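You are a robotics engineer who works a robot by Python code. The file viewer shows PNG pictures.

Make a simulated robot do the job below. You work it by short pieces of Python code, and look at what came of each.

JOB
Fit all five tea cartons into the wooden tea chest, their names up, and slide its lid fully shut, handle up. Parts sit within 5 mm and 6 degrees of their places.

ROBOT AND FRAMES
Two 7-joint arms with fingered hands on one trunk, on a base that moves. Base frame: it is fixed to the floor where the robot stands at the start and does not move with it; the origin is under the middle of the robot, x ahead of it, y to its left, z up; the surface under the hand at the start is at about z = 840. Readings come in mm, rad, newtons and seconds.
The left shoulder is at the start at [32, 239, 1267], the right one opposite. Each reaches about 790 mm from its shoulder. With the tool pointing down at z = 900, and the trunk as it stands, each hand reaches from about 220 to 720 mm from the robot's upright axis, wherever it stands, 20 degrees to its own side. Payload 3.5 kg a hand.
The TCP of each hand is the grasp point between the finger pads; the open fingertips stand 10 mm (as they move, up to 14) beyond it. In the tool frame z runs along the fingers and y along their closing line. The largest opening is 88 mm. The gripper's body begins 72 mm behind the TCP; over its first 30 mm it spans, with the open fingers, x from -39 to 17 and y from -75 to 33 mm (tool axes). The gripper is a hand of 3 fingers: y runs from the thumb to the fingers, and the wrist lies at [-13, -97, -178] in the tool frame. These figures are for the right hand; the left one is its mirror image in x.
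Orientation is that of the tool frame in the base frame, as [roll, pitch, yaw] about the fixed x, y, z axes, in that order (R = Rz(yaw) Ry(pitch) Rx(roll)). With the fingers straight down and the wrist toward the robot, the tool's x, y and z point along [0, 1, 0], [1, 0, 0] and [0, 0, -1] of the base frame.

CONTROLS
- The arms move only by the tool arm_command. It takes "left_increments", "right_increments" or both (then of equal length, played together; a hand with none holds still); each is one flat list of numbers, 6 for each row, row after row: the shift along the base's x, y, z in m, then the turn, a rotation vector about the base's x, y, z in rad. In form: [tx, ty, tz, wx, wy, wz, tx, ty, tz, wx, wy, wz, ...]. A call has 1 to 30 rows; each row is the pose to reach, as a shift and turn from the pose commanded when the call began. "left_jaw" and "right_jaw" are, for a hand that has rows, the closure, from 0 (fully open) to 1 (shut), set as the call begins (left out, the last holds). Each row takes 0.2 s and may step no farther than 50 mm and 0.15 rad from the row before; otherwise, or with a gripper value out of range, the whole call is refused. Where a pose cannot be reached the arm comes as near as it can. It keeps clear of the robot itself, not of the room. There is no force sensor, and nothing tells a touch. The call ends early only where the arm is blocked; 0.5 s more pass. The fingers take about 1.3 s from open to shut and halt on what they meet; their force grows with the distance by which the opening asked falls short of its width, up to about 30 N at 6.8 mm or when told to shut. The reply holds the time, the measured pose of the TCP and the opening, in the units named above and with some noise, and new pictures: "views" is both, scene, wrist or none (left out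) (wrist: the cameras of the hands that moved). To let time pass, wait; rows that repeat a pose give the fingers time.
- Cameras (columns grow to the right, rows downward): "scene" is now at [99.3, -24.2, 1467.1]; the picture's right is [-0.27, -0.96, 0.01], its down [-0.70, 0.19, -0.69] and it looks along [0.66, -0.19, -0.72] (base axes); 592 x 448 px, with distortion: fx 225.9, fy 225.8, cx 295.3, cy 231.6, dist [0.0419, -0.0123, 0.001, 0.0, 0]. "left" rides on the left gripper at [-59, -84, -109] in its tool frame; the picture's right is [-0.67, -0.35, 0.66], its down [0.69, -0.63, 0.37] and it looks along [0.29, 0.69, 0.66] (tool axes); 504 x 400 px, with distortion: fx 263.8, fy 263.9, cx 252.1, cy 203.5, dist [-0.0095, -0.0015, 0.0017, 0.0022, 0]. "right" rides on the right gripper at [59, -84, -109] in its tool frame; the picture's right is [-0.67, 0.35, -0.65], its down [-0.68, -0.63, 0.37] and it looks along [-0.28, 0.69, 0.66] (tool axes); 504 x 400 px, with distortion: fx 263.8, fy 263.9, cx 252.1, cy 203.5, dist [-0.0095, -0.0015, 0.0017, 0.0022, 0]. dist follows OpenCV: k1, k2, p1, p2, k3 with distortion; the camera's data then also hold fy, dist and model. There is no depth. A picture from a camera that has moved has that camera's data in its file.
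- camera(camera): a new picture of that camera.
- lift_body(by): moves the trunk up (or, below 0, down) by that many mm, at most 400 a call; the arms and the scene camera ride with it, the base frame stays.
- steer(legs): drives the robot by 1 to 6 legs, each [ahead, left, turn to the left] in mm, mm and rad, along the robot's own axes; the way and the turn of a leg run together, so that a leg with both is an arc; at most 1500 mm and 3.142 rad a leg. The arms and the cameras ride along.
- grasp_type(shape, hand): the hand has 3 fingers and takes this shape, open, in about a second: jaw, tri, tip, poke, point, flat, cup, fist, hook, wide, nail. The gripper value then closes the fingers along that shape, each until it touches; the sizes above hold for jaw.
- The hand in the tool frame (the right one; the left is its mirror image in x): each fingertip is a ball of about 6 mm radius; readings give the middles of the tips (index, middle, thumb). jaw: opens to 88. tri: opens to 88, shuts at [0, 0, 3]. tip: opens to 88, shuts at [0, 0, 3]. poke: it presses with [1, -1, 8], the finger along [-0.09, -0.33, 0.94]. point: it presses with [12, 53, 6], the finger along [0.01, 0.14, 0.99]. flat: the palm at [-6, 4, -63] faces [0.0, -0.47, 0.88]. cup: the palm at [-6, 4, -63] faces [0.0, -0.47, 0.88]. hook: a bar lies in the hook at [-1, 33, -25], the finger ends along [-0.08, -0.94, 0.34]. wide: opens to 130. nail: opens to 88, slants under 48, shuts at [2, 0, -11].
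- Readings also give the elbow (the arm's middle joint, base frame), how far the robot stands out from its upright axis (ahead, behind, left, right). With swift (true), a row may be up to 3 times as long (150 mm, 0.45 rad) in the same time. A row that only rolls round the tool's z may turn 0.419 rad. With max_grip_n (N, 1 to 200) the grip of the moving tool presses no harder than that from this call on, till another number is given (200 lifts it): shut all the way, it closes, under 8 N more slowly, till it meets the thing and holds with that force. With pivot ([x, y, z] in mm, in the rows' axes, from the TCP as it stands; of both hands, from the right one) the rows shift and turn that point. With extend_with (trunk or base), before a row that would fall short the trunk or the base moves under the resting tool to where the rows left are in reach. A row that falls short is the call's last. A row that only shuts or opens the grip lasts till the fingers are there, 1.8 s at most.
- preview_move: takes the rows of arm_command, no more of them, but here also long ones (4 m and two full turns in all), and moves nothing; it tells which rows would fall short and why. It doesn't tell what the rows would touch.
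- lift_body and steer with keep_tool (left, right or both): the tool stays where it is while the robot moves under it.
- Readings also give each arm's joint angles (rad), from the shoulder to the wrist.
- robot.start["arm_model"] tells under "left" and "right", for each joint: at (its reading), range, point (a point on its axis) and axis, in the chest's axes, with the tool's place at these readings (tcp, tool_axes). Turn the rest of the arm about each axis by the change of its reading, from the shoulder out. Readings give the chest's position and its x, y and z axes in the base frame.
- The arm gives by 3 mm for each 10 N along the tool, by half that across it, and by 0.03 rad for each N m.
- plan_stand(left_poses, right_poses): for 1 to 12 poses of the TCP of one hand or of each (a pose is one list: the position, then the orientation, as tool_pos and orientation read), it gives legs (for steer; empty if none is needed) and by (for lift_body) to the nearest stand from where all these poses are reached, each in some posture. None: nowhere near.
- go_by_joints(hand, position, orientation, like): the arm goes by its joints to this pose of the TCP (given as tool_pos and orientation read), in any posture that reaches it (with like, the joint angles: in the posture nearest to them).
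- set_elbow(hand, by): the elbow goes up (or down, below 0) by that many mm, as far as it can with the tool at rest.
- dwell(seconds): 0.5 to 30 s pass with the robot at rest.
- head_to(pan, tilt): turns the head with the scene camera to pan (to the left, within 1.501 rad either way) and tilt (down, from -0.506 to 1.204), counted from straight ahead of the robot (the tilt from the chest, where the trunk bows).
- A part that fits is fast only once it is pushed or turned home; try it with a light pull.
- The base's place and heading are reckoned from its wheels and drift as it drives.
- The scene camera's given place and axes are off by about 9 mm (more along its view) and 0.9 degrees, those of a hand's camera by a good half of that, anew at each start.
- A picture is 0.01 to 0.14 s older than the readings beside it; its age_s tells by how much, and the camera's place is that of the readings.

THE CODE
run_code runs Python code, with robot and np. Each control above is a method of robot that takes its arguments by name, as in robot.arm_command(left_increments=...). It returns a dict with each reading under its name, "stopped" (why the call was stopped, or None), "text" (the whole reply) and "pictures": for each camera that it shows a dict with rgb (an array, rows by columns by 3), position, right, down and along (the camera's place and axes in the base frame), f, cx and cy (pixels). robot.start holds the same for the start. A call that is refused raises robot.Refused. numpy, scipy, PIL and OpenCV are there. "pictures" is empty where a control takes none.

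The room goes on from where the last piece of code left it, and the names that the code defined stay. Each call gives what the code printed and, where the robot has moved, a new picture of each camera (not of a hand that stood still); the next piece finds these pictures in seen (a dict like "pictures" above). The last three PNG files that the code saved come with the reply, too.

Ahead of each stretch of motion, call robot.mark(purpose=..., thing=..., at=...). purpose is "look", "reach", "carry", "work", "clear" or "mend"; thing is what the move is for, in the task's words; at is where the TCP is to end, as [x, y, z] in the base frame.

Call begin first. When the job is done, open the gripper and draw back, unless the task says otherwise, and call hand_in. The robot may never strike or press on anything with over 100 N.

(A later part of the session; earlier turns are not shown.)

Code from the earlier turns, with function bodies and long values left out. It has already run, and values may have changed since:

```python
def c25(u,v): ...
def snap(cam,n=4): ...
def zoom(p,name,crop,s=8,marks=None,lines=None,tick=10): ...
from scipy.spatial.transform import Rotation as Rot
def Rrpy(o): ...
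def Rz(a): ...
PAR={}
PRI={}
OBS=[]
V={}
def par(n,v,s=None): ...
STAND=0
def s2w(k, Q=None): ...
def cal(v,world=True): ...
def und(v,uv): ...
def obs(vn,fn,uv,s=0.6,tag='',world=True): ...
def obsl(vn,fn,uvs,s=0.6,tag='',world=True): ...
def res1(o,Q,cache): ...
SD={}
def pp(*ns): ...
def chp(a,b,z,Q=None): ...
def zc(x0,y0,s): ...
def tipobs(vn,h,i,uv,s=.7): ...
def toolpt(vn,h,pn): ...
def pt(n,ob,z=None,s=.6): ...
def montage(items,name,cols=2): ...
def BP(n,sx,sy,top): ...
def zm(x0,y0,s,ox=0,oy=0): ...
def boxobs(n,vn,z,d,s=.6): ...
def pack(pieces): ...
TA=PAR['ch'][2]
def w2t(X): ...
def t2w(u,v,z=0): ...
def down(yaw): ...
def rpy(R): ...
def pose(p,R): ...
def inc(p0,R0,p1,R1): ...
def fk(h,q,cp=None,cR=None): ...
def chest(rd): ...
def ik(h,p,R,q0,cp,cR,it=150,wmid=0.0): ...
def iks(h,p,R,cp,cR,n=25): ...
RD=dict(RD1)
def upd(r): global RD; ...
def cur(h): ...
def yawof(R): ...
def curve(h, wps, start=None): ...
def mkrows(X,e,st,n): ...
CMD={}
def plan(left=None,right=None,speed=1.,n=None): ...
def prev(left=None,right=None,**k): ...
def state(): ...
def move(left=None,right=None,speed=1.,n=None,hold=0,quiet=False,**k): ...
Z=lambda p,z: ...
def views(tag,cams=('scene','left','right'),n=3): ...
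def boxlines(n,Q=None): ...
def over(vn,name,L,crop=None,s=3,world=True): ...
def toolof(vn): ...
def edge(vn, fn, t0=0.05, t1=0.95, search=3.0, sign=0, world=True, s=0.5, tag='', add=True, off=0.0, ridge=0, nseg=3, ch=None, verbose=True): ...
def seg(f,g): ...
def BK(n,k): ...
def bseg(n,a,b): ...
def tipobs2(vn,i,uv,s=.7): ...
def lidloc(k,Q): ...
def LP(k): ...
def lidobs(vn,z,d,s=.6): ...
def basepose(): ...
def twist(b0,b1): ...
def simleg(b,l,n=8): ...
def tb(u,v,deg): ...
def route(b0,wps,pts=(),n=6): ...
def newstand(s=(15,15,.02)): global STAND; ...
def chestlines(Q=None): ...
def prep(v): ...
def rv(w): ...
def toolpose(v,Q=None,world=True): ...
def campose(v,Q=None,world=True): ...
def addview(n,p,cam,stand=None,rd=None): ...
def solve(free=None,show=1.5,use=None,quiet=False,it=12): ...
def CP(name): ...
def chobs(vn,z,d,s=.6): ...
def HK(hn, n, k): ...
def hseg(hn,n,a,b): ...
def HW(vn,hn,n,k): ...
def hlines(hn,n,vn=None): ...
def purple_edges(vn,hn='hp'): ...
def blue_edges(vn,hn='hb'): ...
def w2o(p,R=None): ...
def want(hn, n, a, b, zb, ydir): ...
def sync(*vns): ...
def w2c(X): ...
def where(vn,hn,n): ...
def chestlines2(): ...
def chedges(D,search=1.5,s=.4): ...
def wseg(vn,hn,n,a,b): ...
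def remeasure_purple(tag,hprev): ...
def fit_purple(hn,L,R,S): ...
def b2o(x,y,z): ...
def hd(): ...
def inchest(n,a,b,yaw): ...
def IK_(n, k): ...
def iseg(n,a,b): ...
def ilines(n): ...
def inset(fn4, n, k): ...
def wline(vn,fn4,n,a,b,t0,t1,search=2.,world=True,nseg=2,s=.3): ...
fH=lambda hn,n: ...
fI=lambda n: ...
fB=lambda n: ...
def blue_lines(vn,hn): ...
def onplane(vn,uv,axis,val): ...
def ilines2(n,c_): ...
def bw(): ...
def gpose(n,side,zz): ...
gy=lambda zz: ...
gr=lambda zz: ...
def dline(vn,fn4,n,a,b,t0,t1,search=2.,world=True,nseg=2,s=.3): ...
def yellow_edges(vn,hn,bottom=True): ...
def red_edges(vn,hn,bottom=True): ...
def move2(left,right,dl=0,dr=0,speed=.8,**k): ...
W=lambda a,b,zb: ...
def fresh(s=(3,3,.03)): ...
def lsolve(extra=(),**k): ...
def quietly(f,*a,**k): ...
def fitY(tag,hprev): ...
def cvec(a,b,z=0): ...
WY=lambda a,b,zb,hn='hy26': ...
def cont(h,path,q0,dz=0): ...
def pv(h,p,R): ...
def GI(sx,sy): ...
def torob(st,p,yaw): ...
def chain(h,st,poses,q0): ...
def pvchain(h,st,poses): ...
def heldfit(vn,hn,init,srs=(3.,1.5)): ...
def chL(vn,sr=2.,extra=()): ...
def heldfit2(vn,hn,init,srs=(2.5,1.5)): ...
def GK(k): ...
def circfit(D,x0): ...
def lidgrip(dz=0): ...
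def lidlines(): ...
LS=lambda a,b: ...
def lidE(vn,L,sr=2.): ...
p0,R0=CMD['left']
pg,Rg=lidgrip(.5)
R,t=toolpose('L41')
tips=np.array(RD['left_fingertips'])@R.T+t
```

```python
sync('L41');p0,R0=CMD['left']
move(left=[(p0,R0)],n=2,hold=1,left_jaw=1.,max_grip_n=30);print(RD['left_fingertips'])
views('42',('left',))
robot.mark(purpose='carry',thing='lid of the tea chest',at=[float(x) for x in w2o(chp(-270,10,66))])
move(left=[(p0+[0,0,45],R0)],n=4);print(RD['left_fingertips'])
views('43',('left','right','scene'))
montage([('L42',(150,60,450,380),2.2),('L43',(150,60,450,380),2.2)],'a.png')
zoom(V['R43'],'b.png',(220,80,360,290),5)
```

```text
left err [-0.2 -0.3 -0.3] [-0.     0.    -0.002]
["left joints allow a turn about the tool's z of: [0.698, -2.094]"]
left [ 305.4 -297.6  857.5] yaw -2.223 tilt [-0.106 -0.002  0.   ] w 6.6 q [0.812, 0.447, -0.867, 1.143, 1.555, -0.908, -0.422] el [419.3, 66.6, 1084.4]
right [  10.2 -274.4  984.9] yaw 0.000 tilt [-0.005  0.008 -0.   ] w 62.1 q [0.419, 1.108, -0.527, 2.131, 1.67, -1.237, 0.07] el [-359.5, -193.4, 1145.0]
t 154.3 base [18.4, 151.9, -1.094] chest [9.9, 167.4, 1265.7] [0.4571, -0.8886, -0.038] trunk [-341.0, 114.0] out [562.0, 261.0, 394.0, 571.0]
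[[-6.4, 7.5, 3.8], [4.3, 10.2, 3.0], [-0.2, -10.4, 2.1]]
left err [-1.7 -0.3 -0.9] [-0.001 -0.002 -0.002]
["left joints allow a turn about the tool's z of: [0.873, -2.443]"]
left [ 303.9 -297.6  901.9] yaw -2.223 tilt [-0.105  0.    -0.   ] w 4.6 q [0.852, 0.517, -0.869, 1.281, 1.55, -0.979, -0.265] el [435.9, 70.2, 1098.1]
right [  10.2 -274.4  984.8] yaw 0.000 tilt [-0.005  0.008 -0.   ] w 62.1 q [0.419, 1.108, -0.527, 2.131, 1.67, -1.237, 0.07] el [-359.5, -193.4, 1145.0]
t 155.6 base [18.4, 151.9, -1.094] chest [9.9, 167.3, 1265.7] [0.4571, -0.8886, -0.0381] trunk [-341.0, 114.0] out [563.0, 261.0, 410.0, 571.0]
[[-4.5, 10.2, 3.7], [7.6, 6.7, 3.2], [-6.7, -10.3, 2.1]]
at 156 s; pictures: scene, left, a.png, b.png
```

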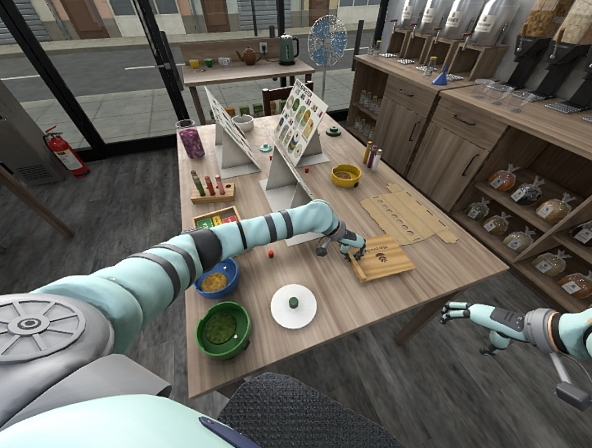

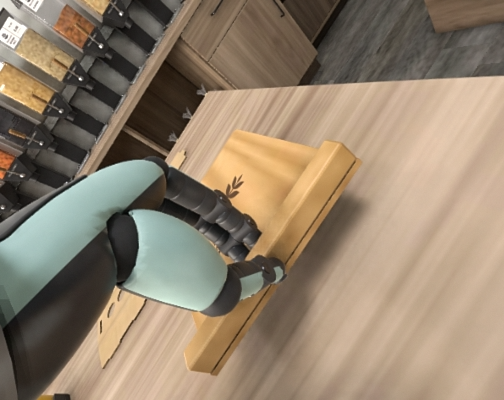

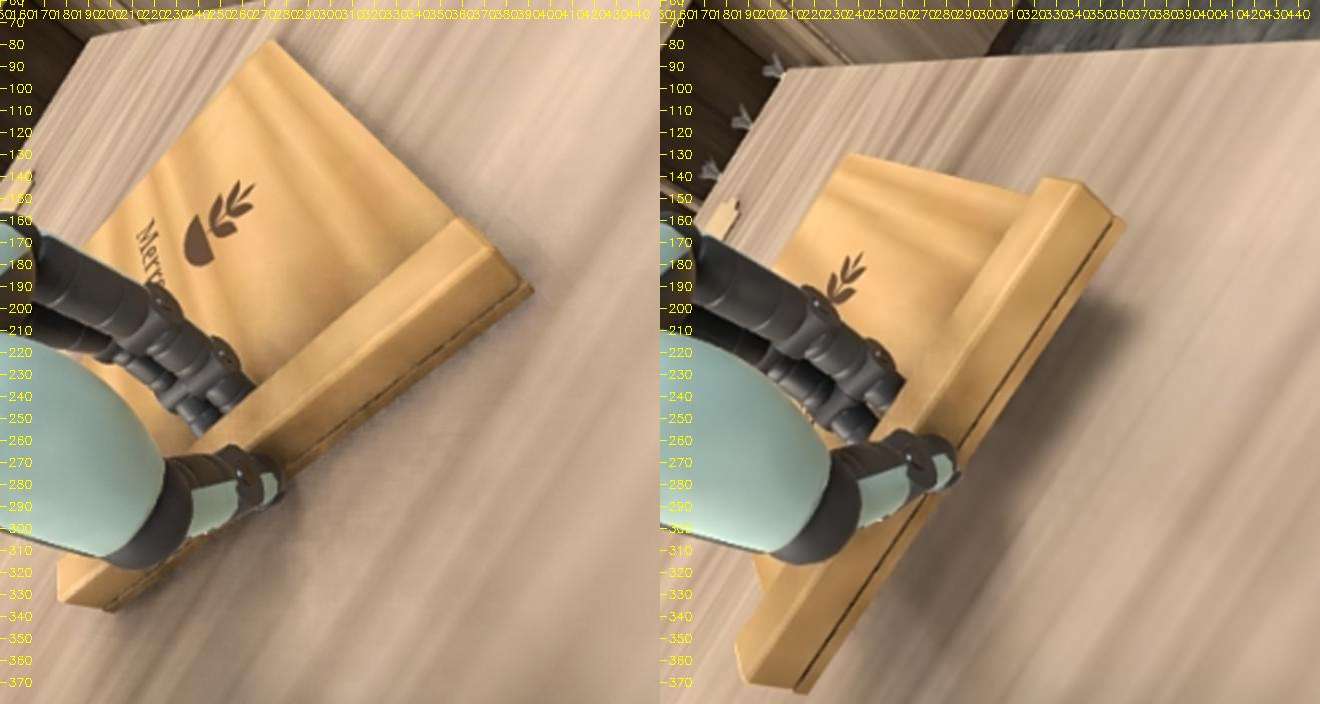

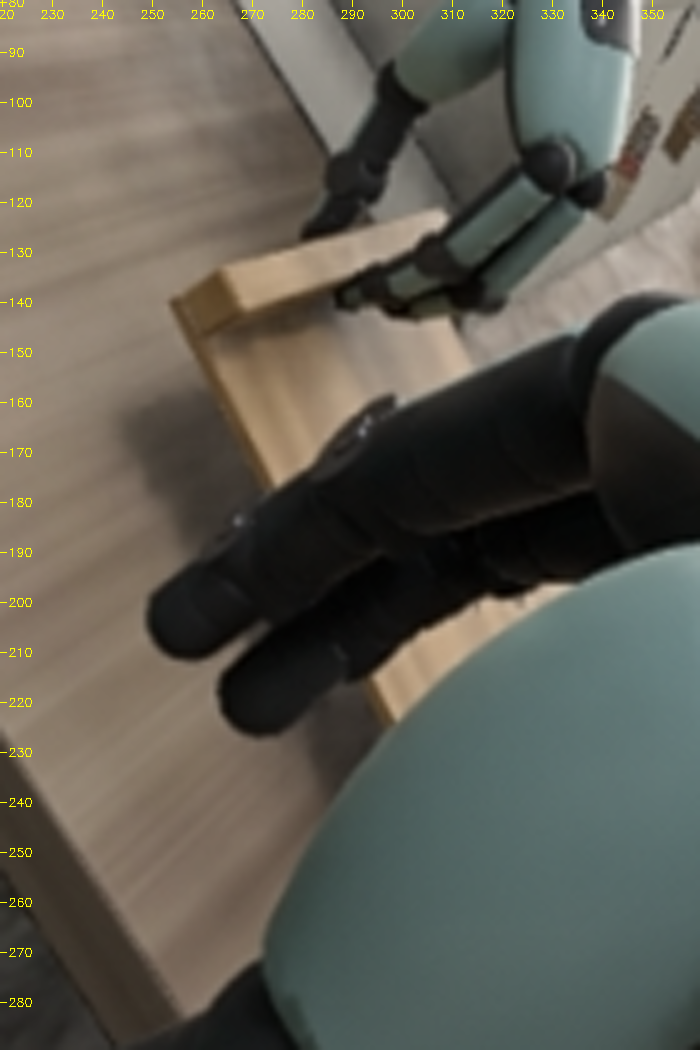

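```python
zoom(V['L43'],'a.png',(170,115,380,390),4.2)
zoom(V['S43'],'b.png',(315,215,425,295),10)
zoom(V['R43'],'c.png',(240,105,330,190),11)
r=robot.camera(camera='left');print(r['text'][:900])
```

```text
taken
at 156 s; pictures: a.png, b.png, c.png
```

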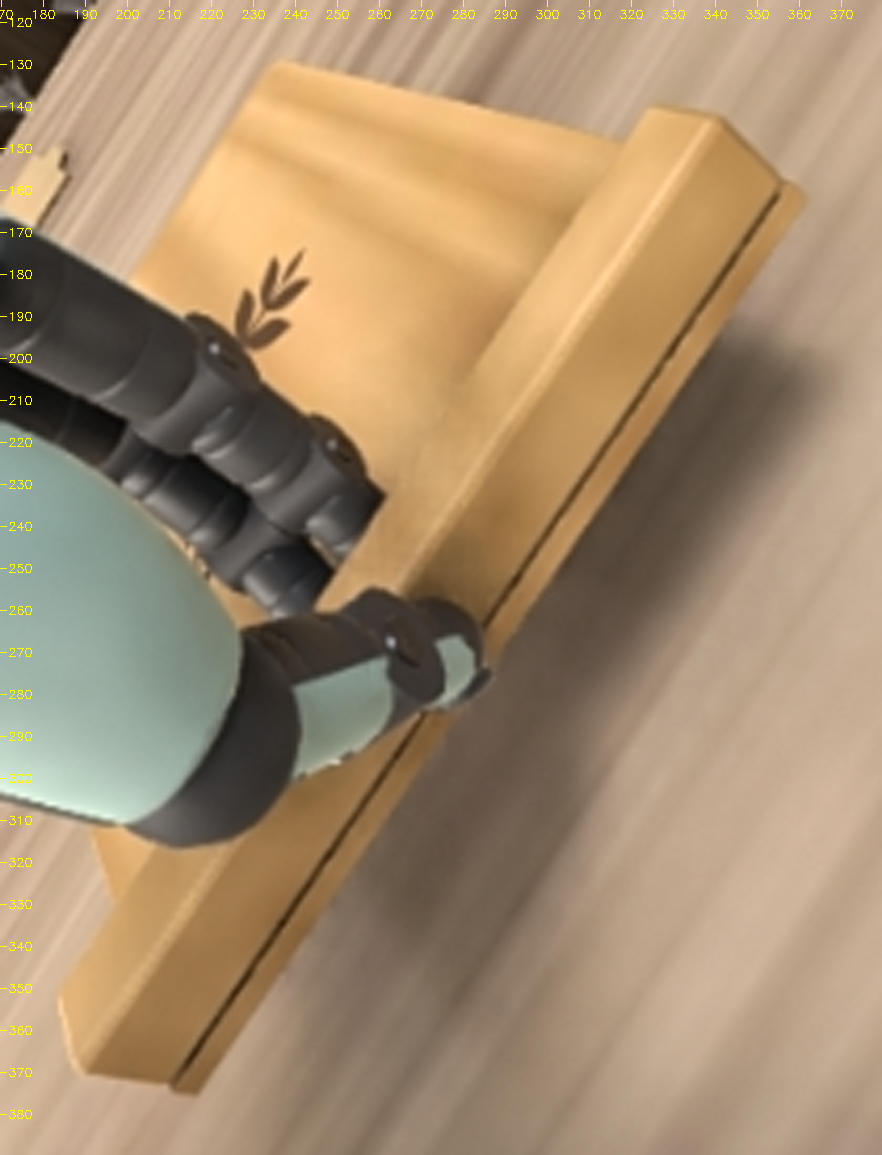

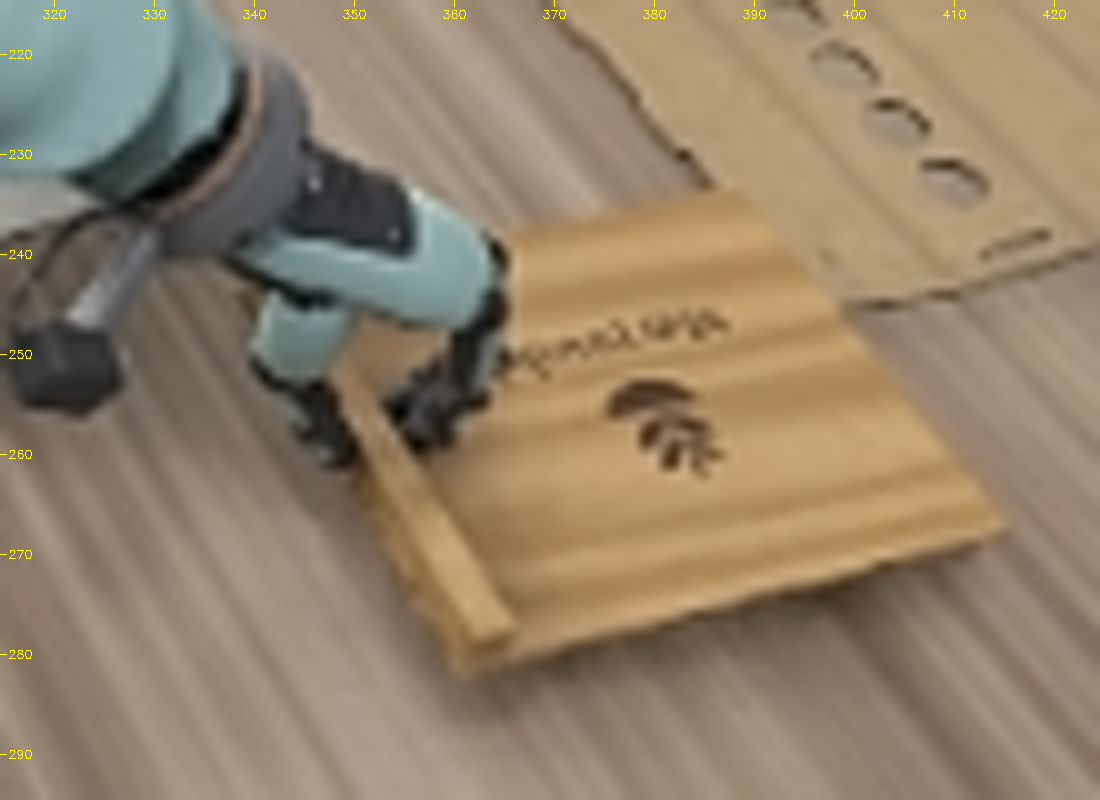

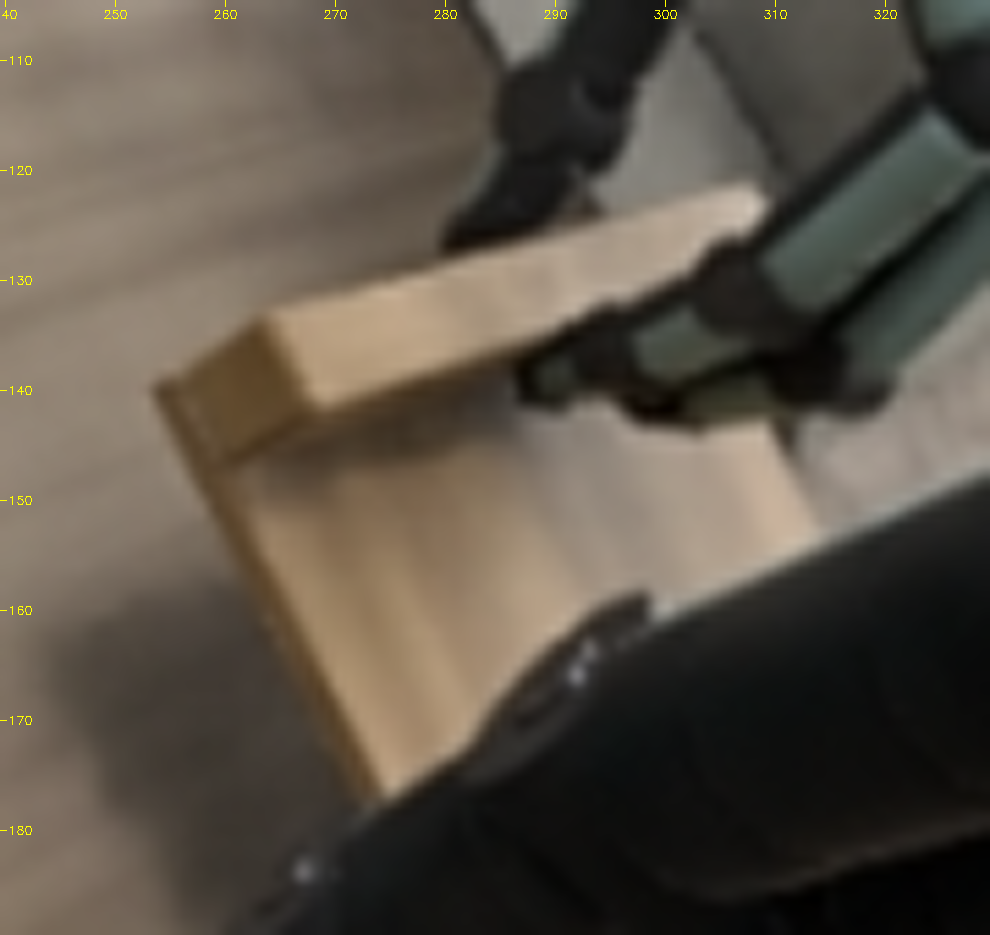

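```python
ML=np.array([[0,1,0],[1,0,0],[0,0,-1.]])
def HLp(hn,loc):
    def f(Q):
        d=Q[hn];L,W,t,hw,hh,hl=Q['lidd'];X=lidloc(loc,Q) if isinstance(loc,str) else np.array(loc,float)
        return rv(d[3:])@ML@(X-np.array([-L/2+hw/2,0,12.]))+d[:3]
    return f
def HLw(vn,hn,k):
    f=HLp(hn,k)
    def g(Q):
        R,t=toolpose(vn,Q);return R@f(Q)+t
    return g
def hlobs(vn,hn,z,d,s=.6,ref=None):
    for k,q in d.items():
        if ref is None: obs(vn,HLp(hn,k),z(*q),s,'hl'+k,'tool')
        else: obs(vn,HLw(ref,hn,k),z(*q),s,'hl'+k)
def hllines(vn,hn):
    g=lambda k:HLw(vn,hn,k)(PAR)
    return [np.array([g(k) for k in l]) for l in(('FLt','FRt','NRt','NLt','FLt'),('FRb','NRb','NLb'),('hFLt','hFRt','hNRt','hNLt','hFLt'),('hFRt','hFRb'),('hNRt','hNRb'))]
def lidwhere(vn,hn,chest=False):
    P={k:HLw(vn,hn,k)(PAR) for k in('FLb','FRb','NLb','NRb')}
    for k in P: P[k]=w2c([P[k]])[0] if chest else w2t(P[k])-[0,0,PAR['zt'][0]]
    f=(P['FLb']+P['FRb']-P['NLb']-P['NRb']);f/=np.linalg.norm(f);l=(P['FLb']+P['NLb']-P['FRb']-P['NRb']);l/=np.linalg.norm(l)
    print({k:v.round(1).tolist() for k,v in P.items()},'pitch up %.2f roll left-up %.2f yaw %.2f'%tuple(np.degrees([np.arcsin(f[2]),np.arcsin(l[2]),np.arctan2(f[1],f[0])*(1 if chest else -1)])))
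par('hl43',[0,-1,3,.2,0,-.25],[6,6,6,.4,.4,.4])
hlobs('L43','hl43',zm(170,115,4.2),dict(FRt=(276,58),hFRt=(650,103),hNRt=(722,113),NRb=(807,201),NLb=(196,1096),hNLt=(80,1074),hFLt=(56,1003)))
hlobs('S43','hl43',zm(315,215,10),dict(FLt=(738,186),FRt=(1008,523),NRb=(468,682),hFRt=(516,630),hNRt=(472,642)),ref='L43')
hlobs('R43','hl43',zm(240,105,11),dict(hNRt=(268,314),hFRt=(316,409),NRb=(150,386),hNLt=(752,182)),ref='L43')
solve(free=['hl43','v_L43','v_R43','v_S43'],show=1.2)
print(PAR['hl43'].round(3).tolist(),np.degrees(PAR['hl43'][3:]));lidwhere('L43','hl43')
d=PAR['hl43'];print('tips in lid frame',((np.array(RD['left_fingertips'])-d[:3])@(rv(d[3:])@ML)+[0,0,12]).round(1).tolist())
over('L43','a.png',hllines('L43','hl43'),(170,115,380,390),4.2)
```

```text
res L43 hlhFLt [ 0.6 -1.6]
cost 18.4 prior 1.4 n 32 it 3
[-4.038, -1.341, 3.761, 0.183, -0.005, -0.297] [ 10.5  -0.3 -17. ]
{'FLb': [233.6, 680.9, 28.6], 'FRb': [87.6, 675.8, 29.7], 'NLb': [240.4, 491.8, 44.1], 'NRb': [94.4, 486.7, 45.2]} pitch up -4.68 roll left-up -0.44 yaw -92.05
tips in lid frame [[10.7, -3.8, 14.1], [10.8, 8.8, 14.4], [-9.5, 0.1, 12.0]]
at 156 s; pictures: a.png
```

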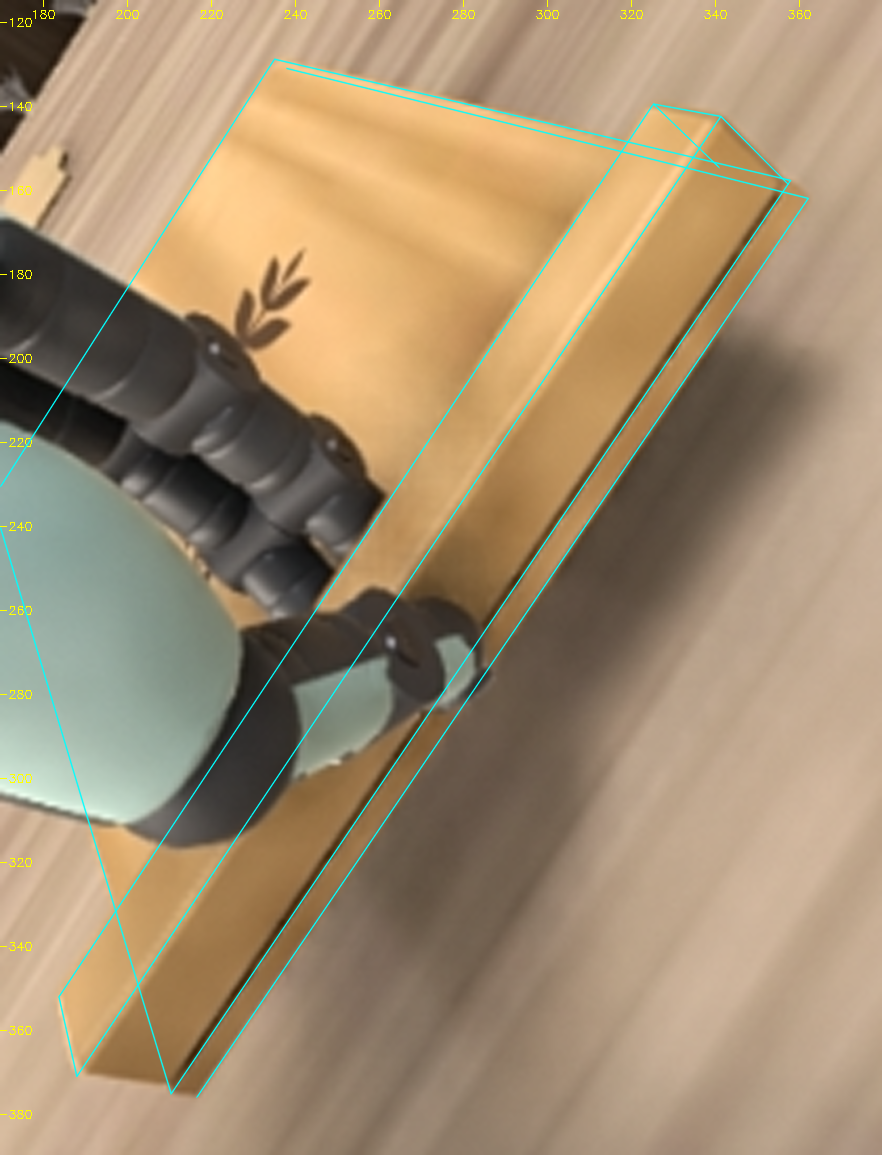

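```python
def wantlid(hn,key,P,yaw,pitch=0,roll=0,chest=True):
    # tool pose for the lid's point `key` at P, with its yaw (deg, chest or table axes), pitch (front up) and roll (left up)
    y0=PAR['ch'][2] if chest else TA;X=chp(*P) if chest else t2w(P[0],P[1],P[2]+PAR['zt'][0])
    Rl=Rz(y0+np.radians(yaw))@rv(np.array([0,-np.radians(pitch),0]))@rv(np.array([np.radians(roll),0,0]))
    d=PAR[hn];Rt=Rl@(rv(d[3:])@ML).T
    return w2o(X-Rt@HLp(hn,key)(PAR),Rt)
HC=[-PAR['lidd'][0]/2+PAR['lidd'][3]/2,0,0]
def sweep(hn,wl,step=33):
    X,e,_=curve('left',wl,CMD['left']);A,t=s2w(STAND)
    for x in list(X[::step])+[X[-1]]:
        R=A@down(x[3])@rv(x[4:]);p=A@x[:3]+t
        C=np.array([R@HLp(hn,k)(PAR)+p for k in('FLb','FRb','NRb','NLb')]);T=np.array([w2t(q) for q in C])
        E=np.concatenate([np.linspace(T[i],T[(i+1)%4],20) for i in range(4)])
        dc=np.hypot(np.maximum(325-E[:,0],0),np.maximum(345-E[:,1],0)).min()
        print(T[:,:2].round().tolist(),'z',(T[:,2]-PAR['zt'][0]).round().tolist(),'card %.0f'%dc,'a max %.0f'%w2c(C)[:,0].max())
sync('L43')
wl=[wantlid('hl43',HC,(125,370,85),-80,-2,0,False),wantlid('hl43',HC,(85,235,88),-48,-1,0,False),wantlid('hl43',HC,(105,160,78),-12,-1,0,False),wantlid('hl43','FLb',(-106,67,60),-5,-1,0)]
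sweep('hl43',wl);prev(left=wl,speed=.55)
```

```text
[[234.0, 681.0], [88.0, 676.0], [94.0, 487.0], [240.0, 492.0]] z [29.0, 30.0, 45.0, 44.0] card 85 a max -229
[[228.0, 629.0], [82.0, 632.0], [78.0, 443.0], [224.0, 440.0]] z [53.0, 53.0, 65.0, 64.0] card 97 a max -240
[[227.0, 578.0], [82.0, 593.0], [63.0, 404.0], [208.0, 389.0]] z [72.0, 72.0, 80.0, 80.0] card 98 a max -250
[[230.0, 527.0], [86.0, 555.0], [49.0, 369.0], [192.0, 341.0]] z [79.0, 79.0, 86.0, 86.0] card 95 a max -243
[[237.0, 469.0], [99.0, 517.0], [38.0, 337.0], [176.0, 290.0]] z [82.0, 82.0, 87.0, 87.0] card 88 a max -230
[[248.0, 407.0], [119.0, 476.0], [29.0, 309.0], [158.0, 240.0]] z [84.0, 84.0, 88.0, 88.0] card 77 a max -213
[[258.0, 348.0], [142.0, 437.0], [26.0, 287.0], [142.0, 197.0]] z [85.0, 85.0, 88.0, 88.0] card 67 a max -198
[[267.0, 297.0], [166.0, 403.0], [28.0, 272.0], [129.0, 166.0]] z [85.0, 85.0, 88.0, 88.0] card 76 a max -184
[[275.0, 245.0], [192.0, 365.0], [36.0, 257.0], [119.0, 137.0]] z [83.0, 83.0, 87.0, 87.0] card 98 a max -170
[[284.0, 195.0], [220.0, 326.0], [49.0, 243.0], [114.0, 112.0]] z [81.0, 81.0, 84.0, 84.0] card 103 a max -157
[[293.0, 151.0], [249.0, 290.0], [68.0, 233.0], [112.0, 93.0]] z [77.0, 77.0, 81.0, 81.0] card 94 a max -143
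[[304.0, 114.0], [281.0, 259.0], [94.0, 229.0], [117.0, 85.0]] z [72.0, 72.0, 76.0, 76.0] card 97 a max -129
[[322.0, 81.0], [321.0, 227.0], [132.0, 226.0], [132.0, 80.0]] z [61.0, 61.0, 64.0, 64.0] card 118 a max -108
[[324.0, 79.0], [325.0, 225.0], [135.0, 226.0], [134.0, 80.0]] z [60.0, 60.0, 63.0, 63.0] card 120 a max -106
27 rows; left hand would fall short: row 14, 15, 16, 17, 18, 19, 20, 21, 22, 23, 24, 25, 26, 27 (row 14: joint 4 at its end (1 is at the shoulder); short by 11.0 mm and 0.052 rad; the last pose is in reach with the trunk moved by 50.0 mm; with extend_with the robot looks for a place from which the rows are in reach)
left fingertips at the last pose, as now bent (base frame): [[393.0, 33.0, 918.0], [398.0, 46.0, 919.0], [376.0, 44.0, 917.0]]
at 156 s; pictures: scene
```

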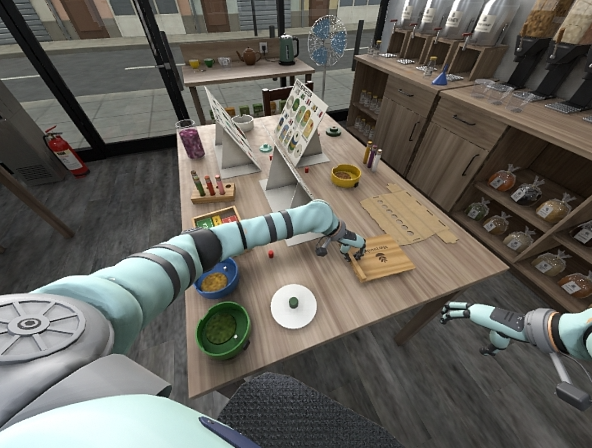

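```python
wl=[wantlid('hl43',HC,(135,370,100),-80,-2,0,False),wantlid('hl43',HC,(112,240,92),-50,-1,0,False),wantlid('hl43',HC,(118,170,78),-15,-1,0,False),wantlid('hl43','FLb',(-106,67,60),-5,-1,0)]
ins=[wantlid('hl43','FLb',(-86,73,50.3),-3,-.5,0),wantlid('hl43','FLb',(0,73,50.3),0,-.5,0),wantlid('hl43','FLb',(85,73,50.3),0,0,0)]
cp_=np.array(RD['chest position'],float);cR_=np.array(RD['chest axes']).T
for dz in(0,60,100):
    q=np.array(RD['left_joint angles']);print(dz)
    for p,R in wl+ins:
        q,e,pts=ik('left',p,R,q,cp_+[0,0,dz],cR_);print('  ',q.round(2),round(e,4),'elbow',w2t(pts[3]).round())
sweep('hl43',wl,50)
```

```text
0
   [ 0.6  0.9 -0.8  2.   1.2 -1.   0.4] 0.0004 elbow [ 189.   -5. 1114.]
   [-0.3  0.3 -0.1  2.5  0.8 -1.6  0.4] 0.001 elbow [-72. -64. 981.]
   [-0.6 -0.4 -0.1  2.5  0.2 -1.2  0.1] 0.0829 elbow [-249.   41. 1018.]
   [-0.6 -0.4 -0.1  2.5 -0.  -1.3  0.4] 0.0176 elbow [-246.   43. 1015.]
   [-0.5 -0.4  0.   2.5 -0.  -1.3  0.4] 0.0 elbow [-230.   49. 1006.]
   [-0.1 -0.3  0.3  2.3  0.1 -1.4  0.5] 0.0001 elbow [-139.   76.  973.]
   [ 0.1 -0.1  0.5  2.   0.2 -1.4  0.4] 0.0 elbow [-56.  74. 966.]
60
   [ 0.5  0.8 -0.8  1.9  1.1 -0.9  0.3] 0.0001 elbow [ 168.   -6. 1143.]
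   [-0.1  0.9 -0.6  2.3  0.4 -1.1  0.9] 0.0001 elbow [  59. -135. 1117.]
   [-0.5  0.5 -0.4  2.4  0.  -1.4  1.2] 0.0001 elbow [ -74. -149. 1086.]
   [-0.5  0.4 -0.4  2.3 -0.1 -1.4  1.4] 0.0002 elbow [-107. -121. 1069.]
   [-0.4  0.4 -0.3  2.3 -0.1 -1.4  1.4] 0.0 elbow [ -96. -115. 1065.]
   [-0.3  0.4 -0.1  2.1  0.1 -1.4  1.3] 0.0 elbow [ -37.  -93. 1056.]
   [-0.1  0.6 -0.1  1.9  0.3 -1.3  1.2] 0.0 elbow [  24.  -86. 1068.]
100
   [ 0.4  0.8 -0.8  1.8  1.  -0.8  0.2] 0.0 elbow [ 153.   -3. 1166.]
   [-0.2  0.7 -0.5  2.2  0.4 -1.   0.7] 0.0002 elbow [  27. -131. 1136.]
   [-0.5  0.4 -0.4  2.3 -0.1 -1.1  1.1] 0.0002 elbow [-119. -130. 1116.]
   [-0.5  0.2 -0.3  2.2 -0.2 -1.2  1.2] 0.0003 elbow [-151.  -94. 1103.]
   [-0.5  0.2 -0.2  2.1 -0.2 -1.2  1.2] 0.0 elbow [-139.  -87. 1097.]
   [-0.3  0.3 -0.1  2.  -0.  -1.2  1.1] 0.0 elbow [ -73.  -64. 1081.]
   [-0.1  0.4  0.   1.7  0.1 -1.1  1.1] 0.0 elbow [  -5.  -58. 1087.]
[[234.0, 681.0], [88.0, 676.0], [94.0, 487.0], [240.0, 492.0]] z [29.0, 30.0, 45.0, 44.0] card 85 a max -229
[[232.0, 605.0], [86.0, 613.0], [75.0, 424.0], [221.0, 415.0]] z [75.0, 76.0, 85.0, 85.0] card 93 a max -241
[[240.0, 527.0], [97.0, 555.0], [60.0, 369.0], [203.0, 341.0]] z [94.0, 94.0, 100.0, 100.0] card 85 a max -232
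[[261.0, 436.0], [127.0, 495.0], [51.0, 321.0], [184.0, 262.0]] z [93.0, 93.0, 97.0, 97.0] card 64 a max -203
[[283.0, 345.0], [168.0, 435.0], [51.0, 285.0], [166.0, 195.0]] z [89.0, 89.0, 93.0, 93.0] card 42 a max -172
[[299.0, 269.0], [208.0, 383.0], [60.0, 265.0], [151.0, 151.0]] z [85.0, 85.0, 88.0, 88.0] card 67 a max -148
[[309.0, 198.0], [246.0, 330.0], [75.0, 248.0], [138.0, 116.0]] z [80.0, 80.0, 84.0, 84.0] card 78 a max -132
[[315.0, 135.0], [284.0, 278.0], [99.0, 237.0], [130.0, 94.0]] z [73.0, 73.0, 76.0, 76.0] card 79 a max -120
[[324.0, 79.0], [325.0, 225.0], [135.0, 226.0], [134.0, 80.0]] z [60.0, 60.0, 63.0, 63.0] card 120 a max -106
at 156 s; pictures: none, as the robot has not moved
```

```python
st=(-365,230,-28)
q=np.array(RD['left_joint angles']);A,t=s2w(STAND);b=basepose()
cpR=Rz(-b[2])@(np.array(RD['chest position'])-np.r_[b[:2],0]);cRR=Rz(-b[2])@np.array(RD['chest axes']).T
S=tb(*st);p0,R0=cur('left');rows=[]
for p,R in [wantlid('hl43',HC,(95,300,85),-58,-1,0,False),wantlid('hl43',HC,(108,185,78),-20,-1,0,False),wl[-1]]+ins:
    pr=Rz(-S[2])@(A@p+t-np.r_[S[:2],0]);Rr=Rz(-S[2])@A@R
    q,e,pts=ik('left',pr,Rr,q,cpR,cRR);print(pr.round(),q.round(2),round(e,4),pts[3].round());rows+=inc(p0,R0,b2o(*pr),Rz(b[2])@Rr)
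print(robot.preview_move(left_increments=[float(x) for x in rows])['text'])
loc=[(Rz(-bw()[2])@(HLw('L43','hl43',k)(PAR)-np.r_[bw()[:2],0]))[:2] for k in('FLb','FRb','NLb','NRb')]
legs=route(bw(),[S],loc,4)
```

```text
[443. 156. 943.] [ 0.5  1.  -0.8  2.   1.1 -0.9  0.3] 0.0003 [ 166.  461. 1114.]
[398. 266. 936.] [ 0.1  1.  -0.5  2.2  0.7 -1.2  1.1] 0.0002 [  62.  485. 1093.]
[411. 309. 921.] [ 0.1  0.9 -0.4  2.2  0.6 -1.5  1.4] 0.0 [  54.  460. 1061.]
[429. 321. 910.] [ 0.1  0.8 -0.4  2.1  0.5 -1.4  1.4] 0.0 [  64.  456. 1058.]
[509. 362. 910.] [ 0.3  0.8 -0.4  1.8  0.6 -1.3  1.3] 0.0 [ 123.  449. 1070.]
[580. 409. 908.] [ 0.5  0.8 -0.5  1.4  0.7 -1.1  1.1] 0.0 [ 176.  438. 1093.]
every row is in reach
left fingertips at the last pose, as now bent (base frame): [[652.0, -185.0, 905.0], [659.0, -174.0, 906.0], [637.0, -172.0, 904.0]]
  u  -275 v   176 h  -40  clear  275 [[237.0, 659.0], [91.0, 665.0], [230.0, 470.0], [84.0, 476.0]]
  u  -306 v   192 h  -36  clear  306 [[239.0, 638.0], [93.0, 653.0], [219.0, 450.0], [73.0, 465.0]]
  u  -336 v   210 h  -32  clear  336 [[239.0, 616.0], [95.0, 642.0], [205.0, 430.0], [62.0, 456.0]]
  u  -365 v   230 h  -28  clear  365 [[237.0, 594.0], [96.0, 630.0], [191.0, 411.0], [49.0, 447.0]]
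[[-59.137, -127.422, 0.284]]
at 156 s; pictures: scene
```

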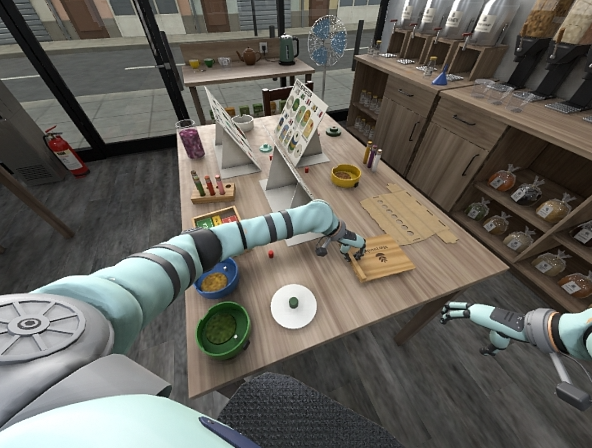

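```python
robot.mark(purpose='carry',thing='lid of the tea chest',at=[float(x) for x in wl[-1][0]])
r=upd(robot.steer(legs=legs));print(r['text'].split('\n')[-2:],r['stopped']);CMD.clear();newstand((5,5,.01));state();print(RD['left_fingertips'])
views('44')
over('L44','a.png',hllines('L44','hl43'),(150,100,400,400),3.5)
over('S44','b.png',chestlines2()+hllines('L44','hl43'),(200,170,460,320),4.5)
```

```text
['chest axes: [[0.6925, -0.7205, -0.0378], [0.721, 0.6929, 0.0015], [0.0251, -0.0282, 0.9993]]', 'head pan, tilt: [0.449, 0.799]'] None
left [ 282.5 -222.4  901.5] yaw -1.933 tilt [-0.103  0.    -0.   ] w 4.6 q [0.852, 0.515, -0.869, 1.279, 1.552, -0.979, -0.267] el [304.8, 166.0, 1103.6]
right [  -4.8 -285.3  984.7] yaw 0.292 tilt [-0.007  0.01  -0.   ] w 62.1 q [0.419, 1.108, -0.527, 2.129, 1.67, -1.237, 0.07] el [-380.9, -312.8, 1145.6]
t 157.5 base [-119.7, 126.9, -0.797] chest [-132.5, 139.3, 1265.6] [0.6925, -0.7205, -0.0378] trunk [-341.0, 113.0] out [562.0, 259.0, 409.0, 572.0]
[[-6.3, 7.6, 3.5], [4.8, 11.7, 4.7], [4.7, -10.0, 0.7]]
at 158 s; pictures: scene, right, left, a.png, b.png
```

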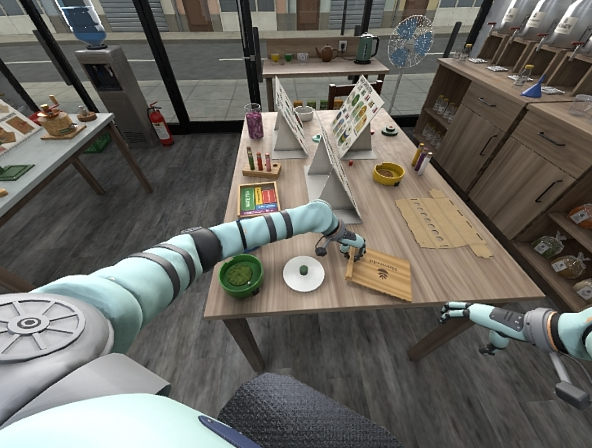

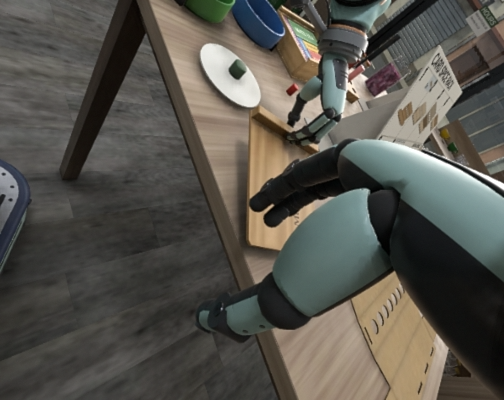

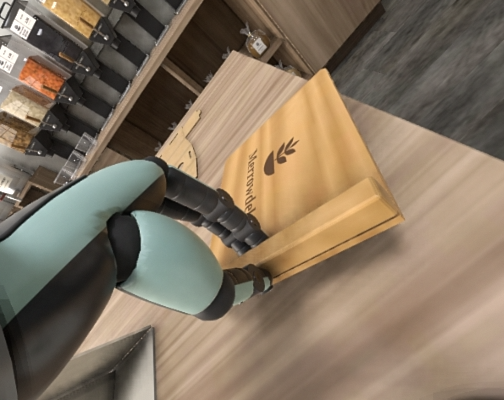

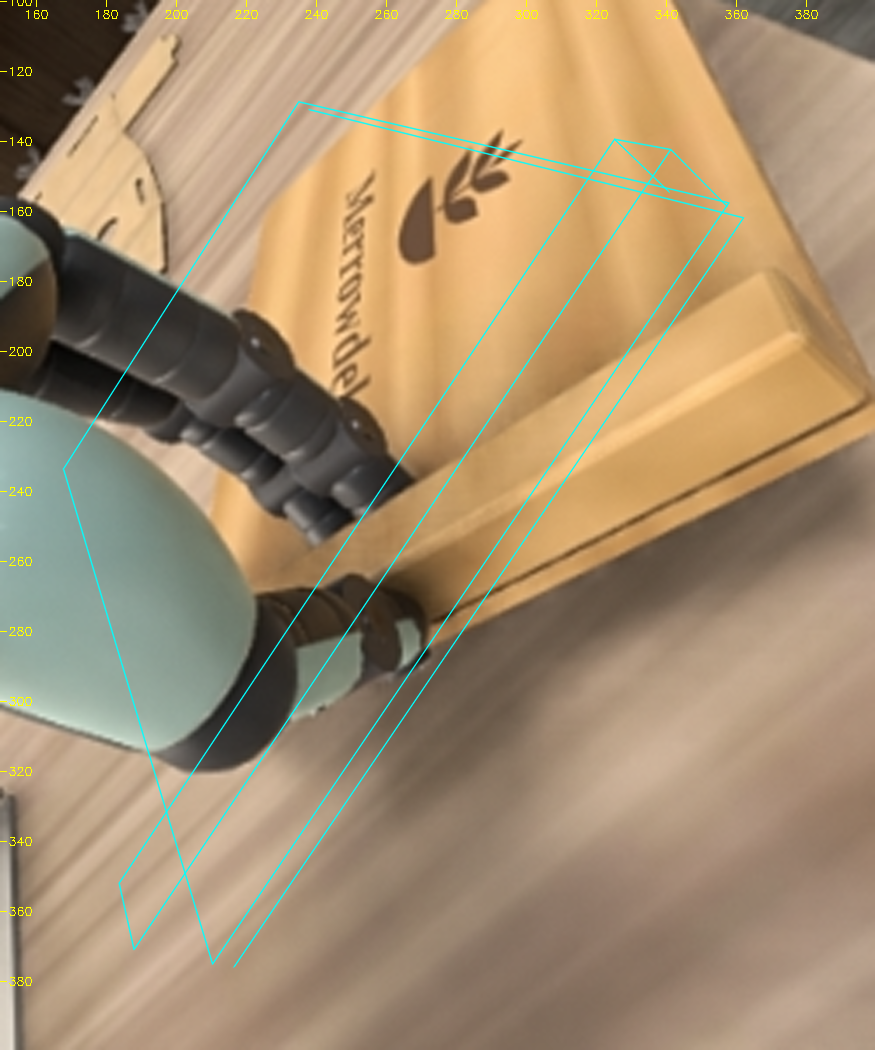

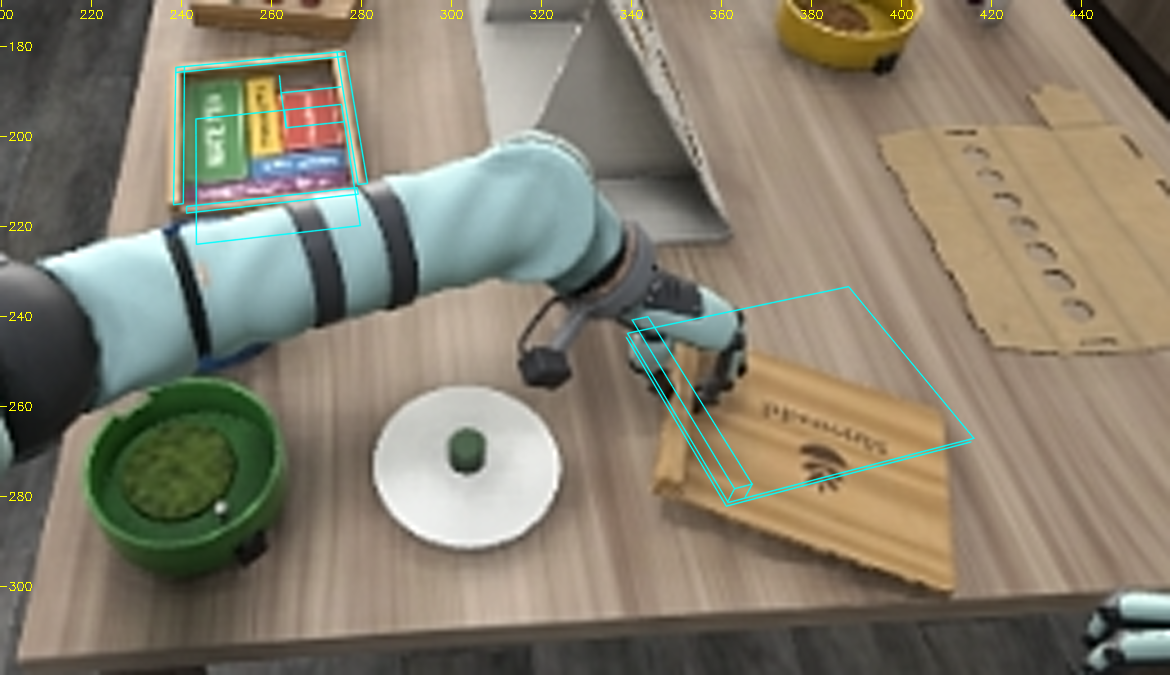

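```python
zoom(V['L44'],'a.png',(200,55,420,300),4.6)
zoom(V['S44'],'b.png',(335,240,425,310),11)
montage([('R44',(235,95,325,260),6),('S44',(228,172,292,226),14)],'c.png')
```

```text
at 158 s; pictures: a.png, b.png, c.png
```

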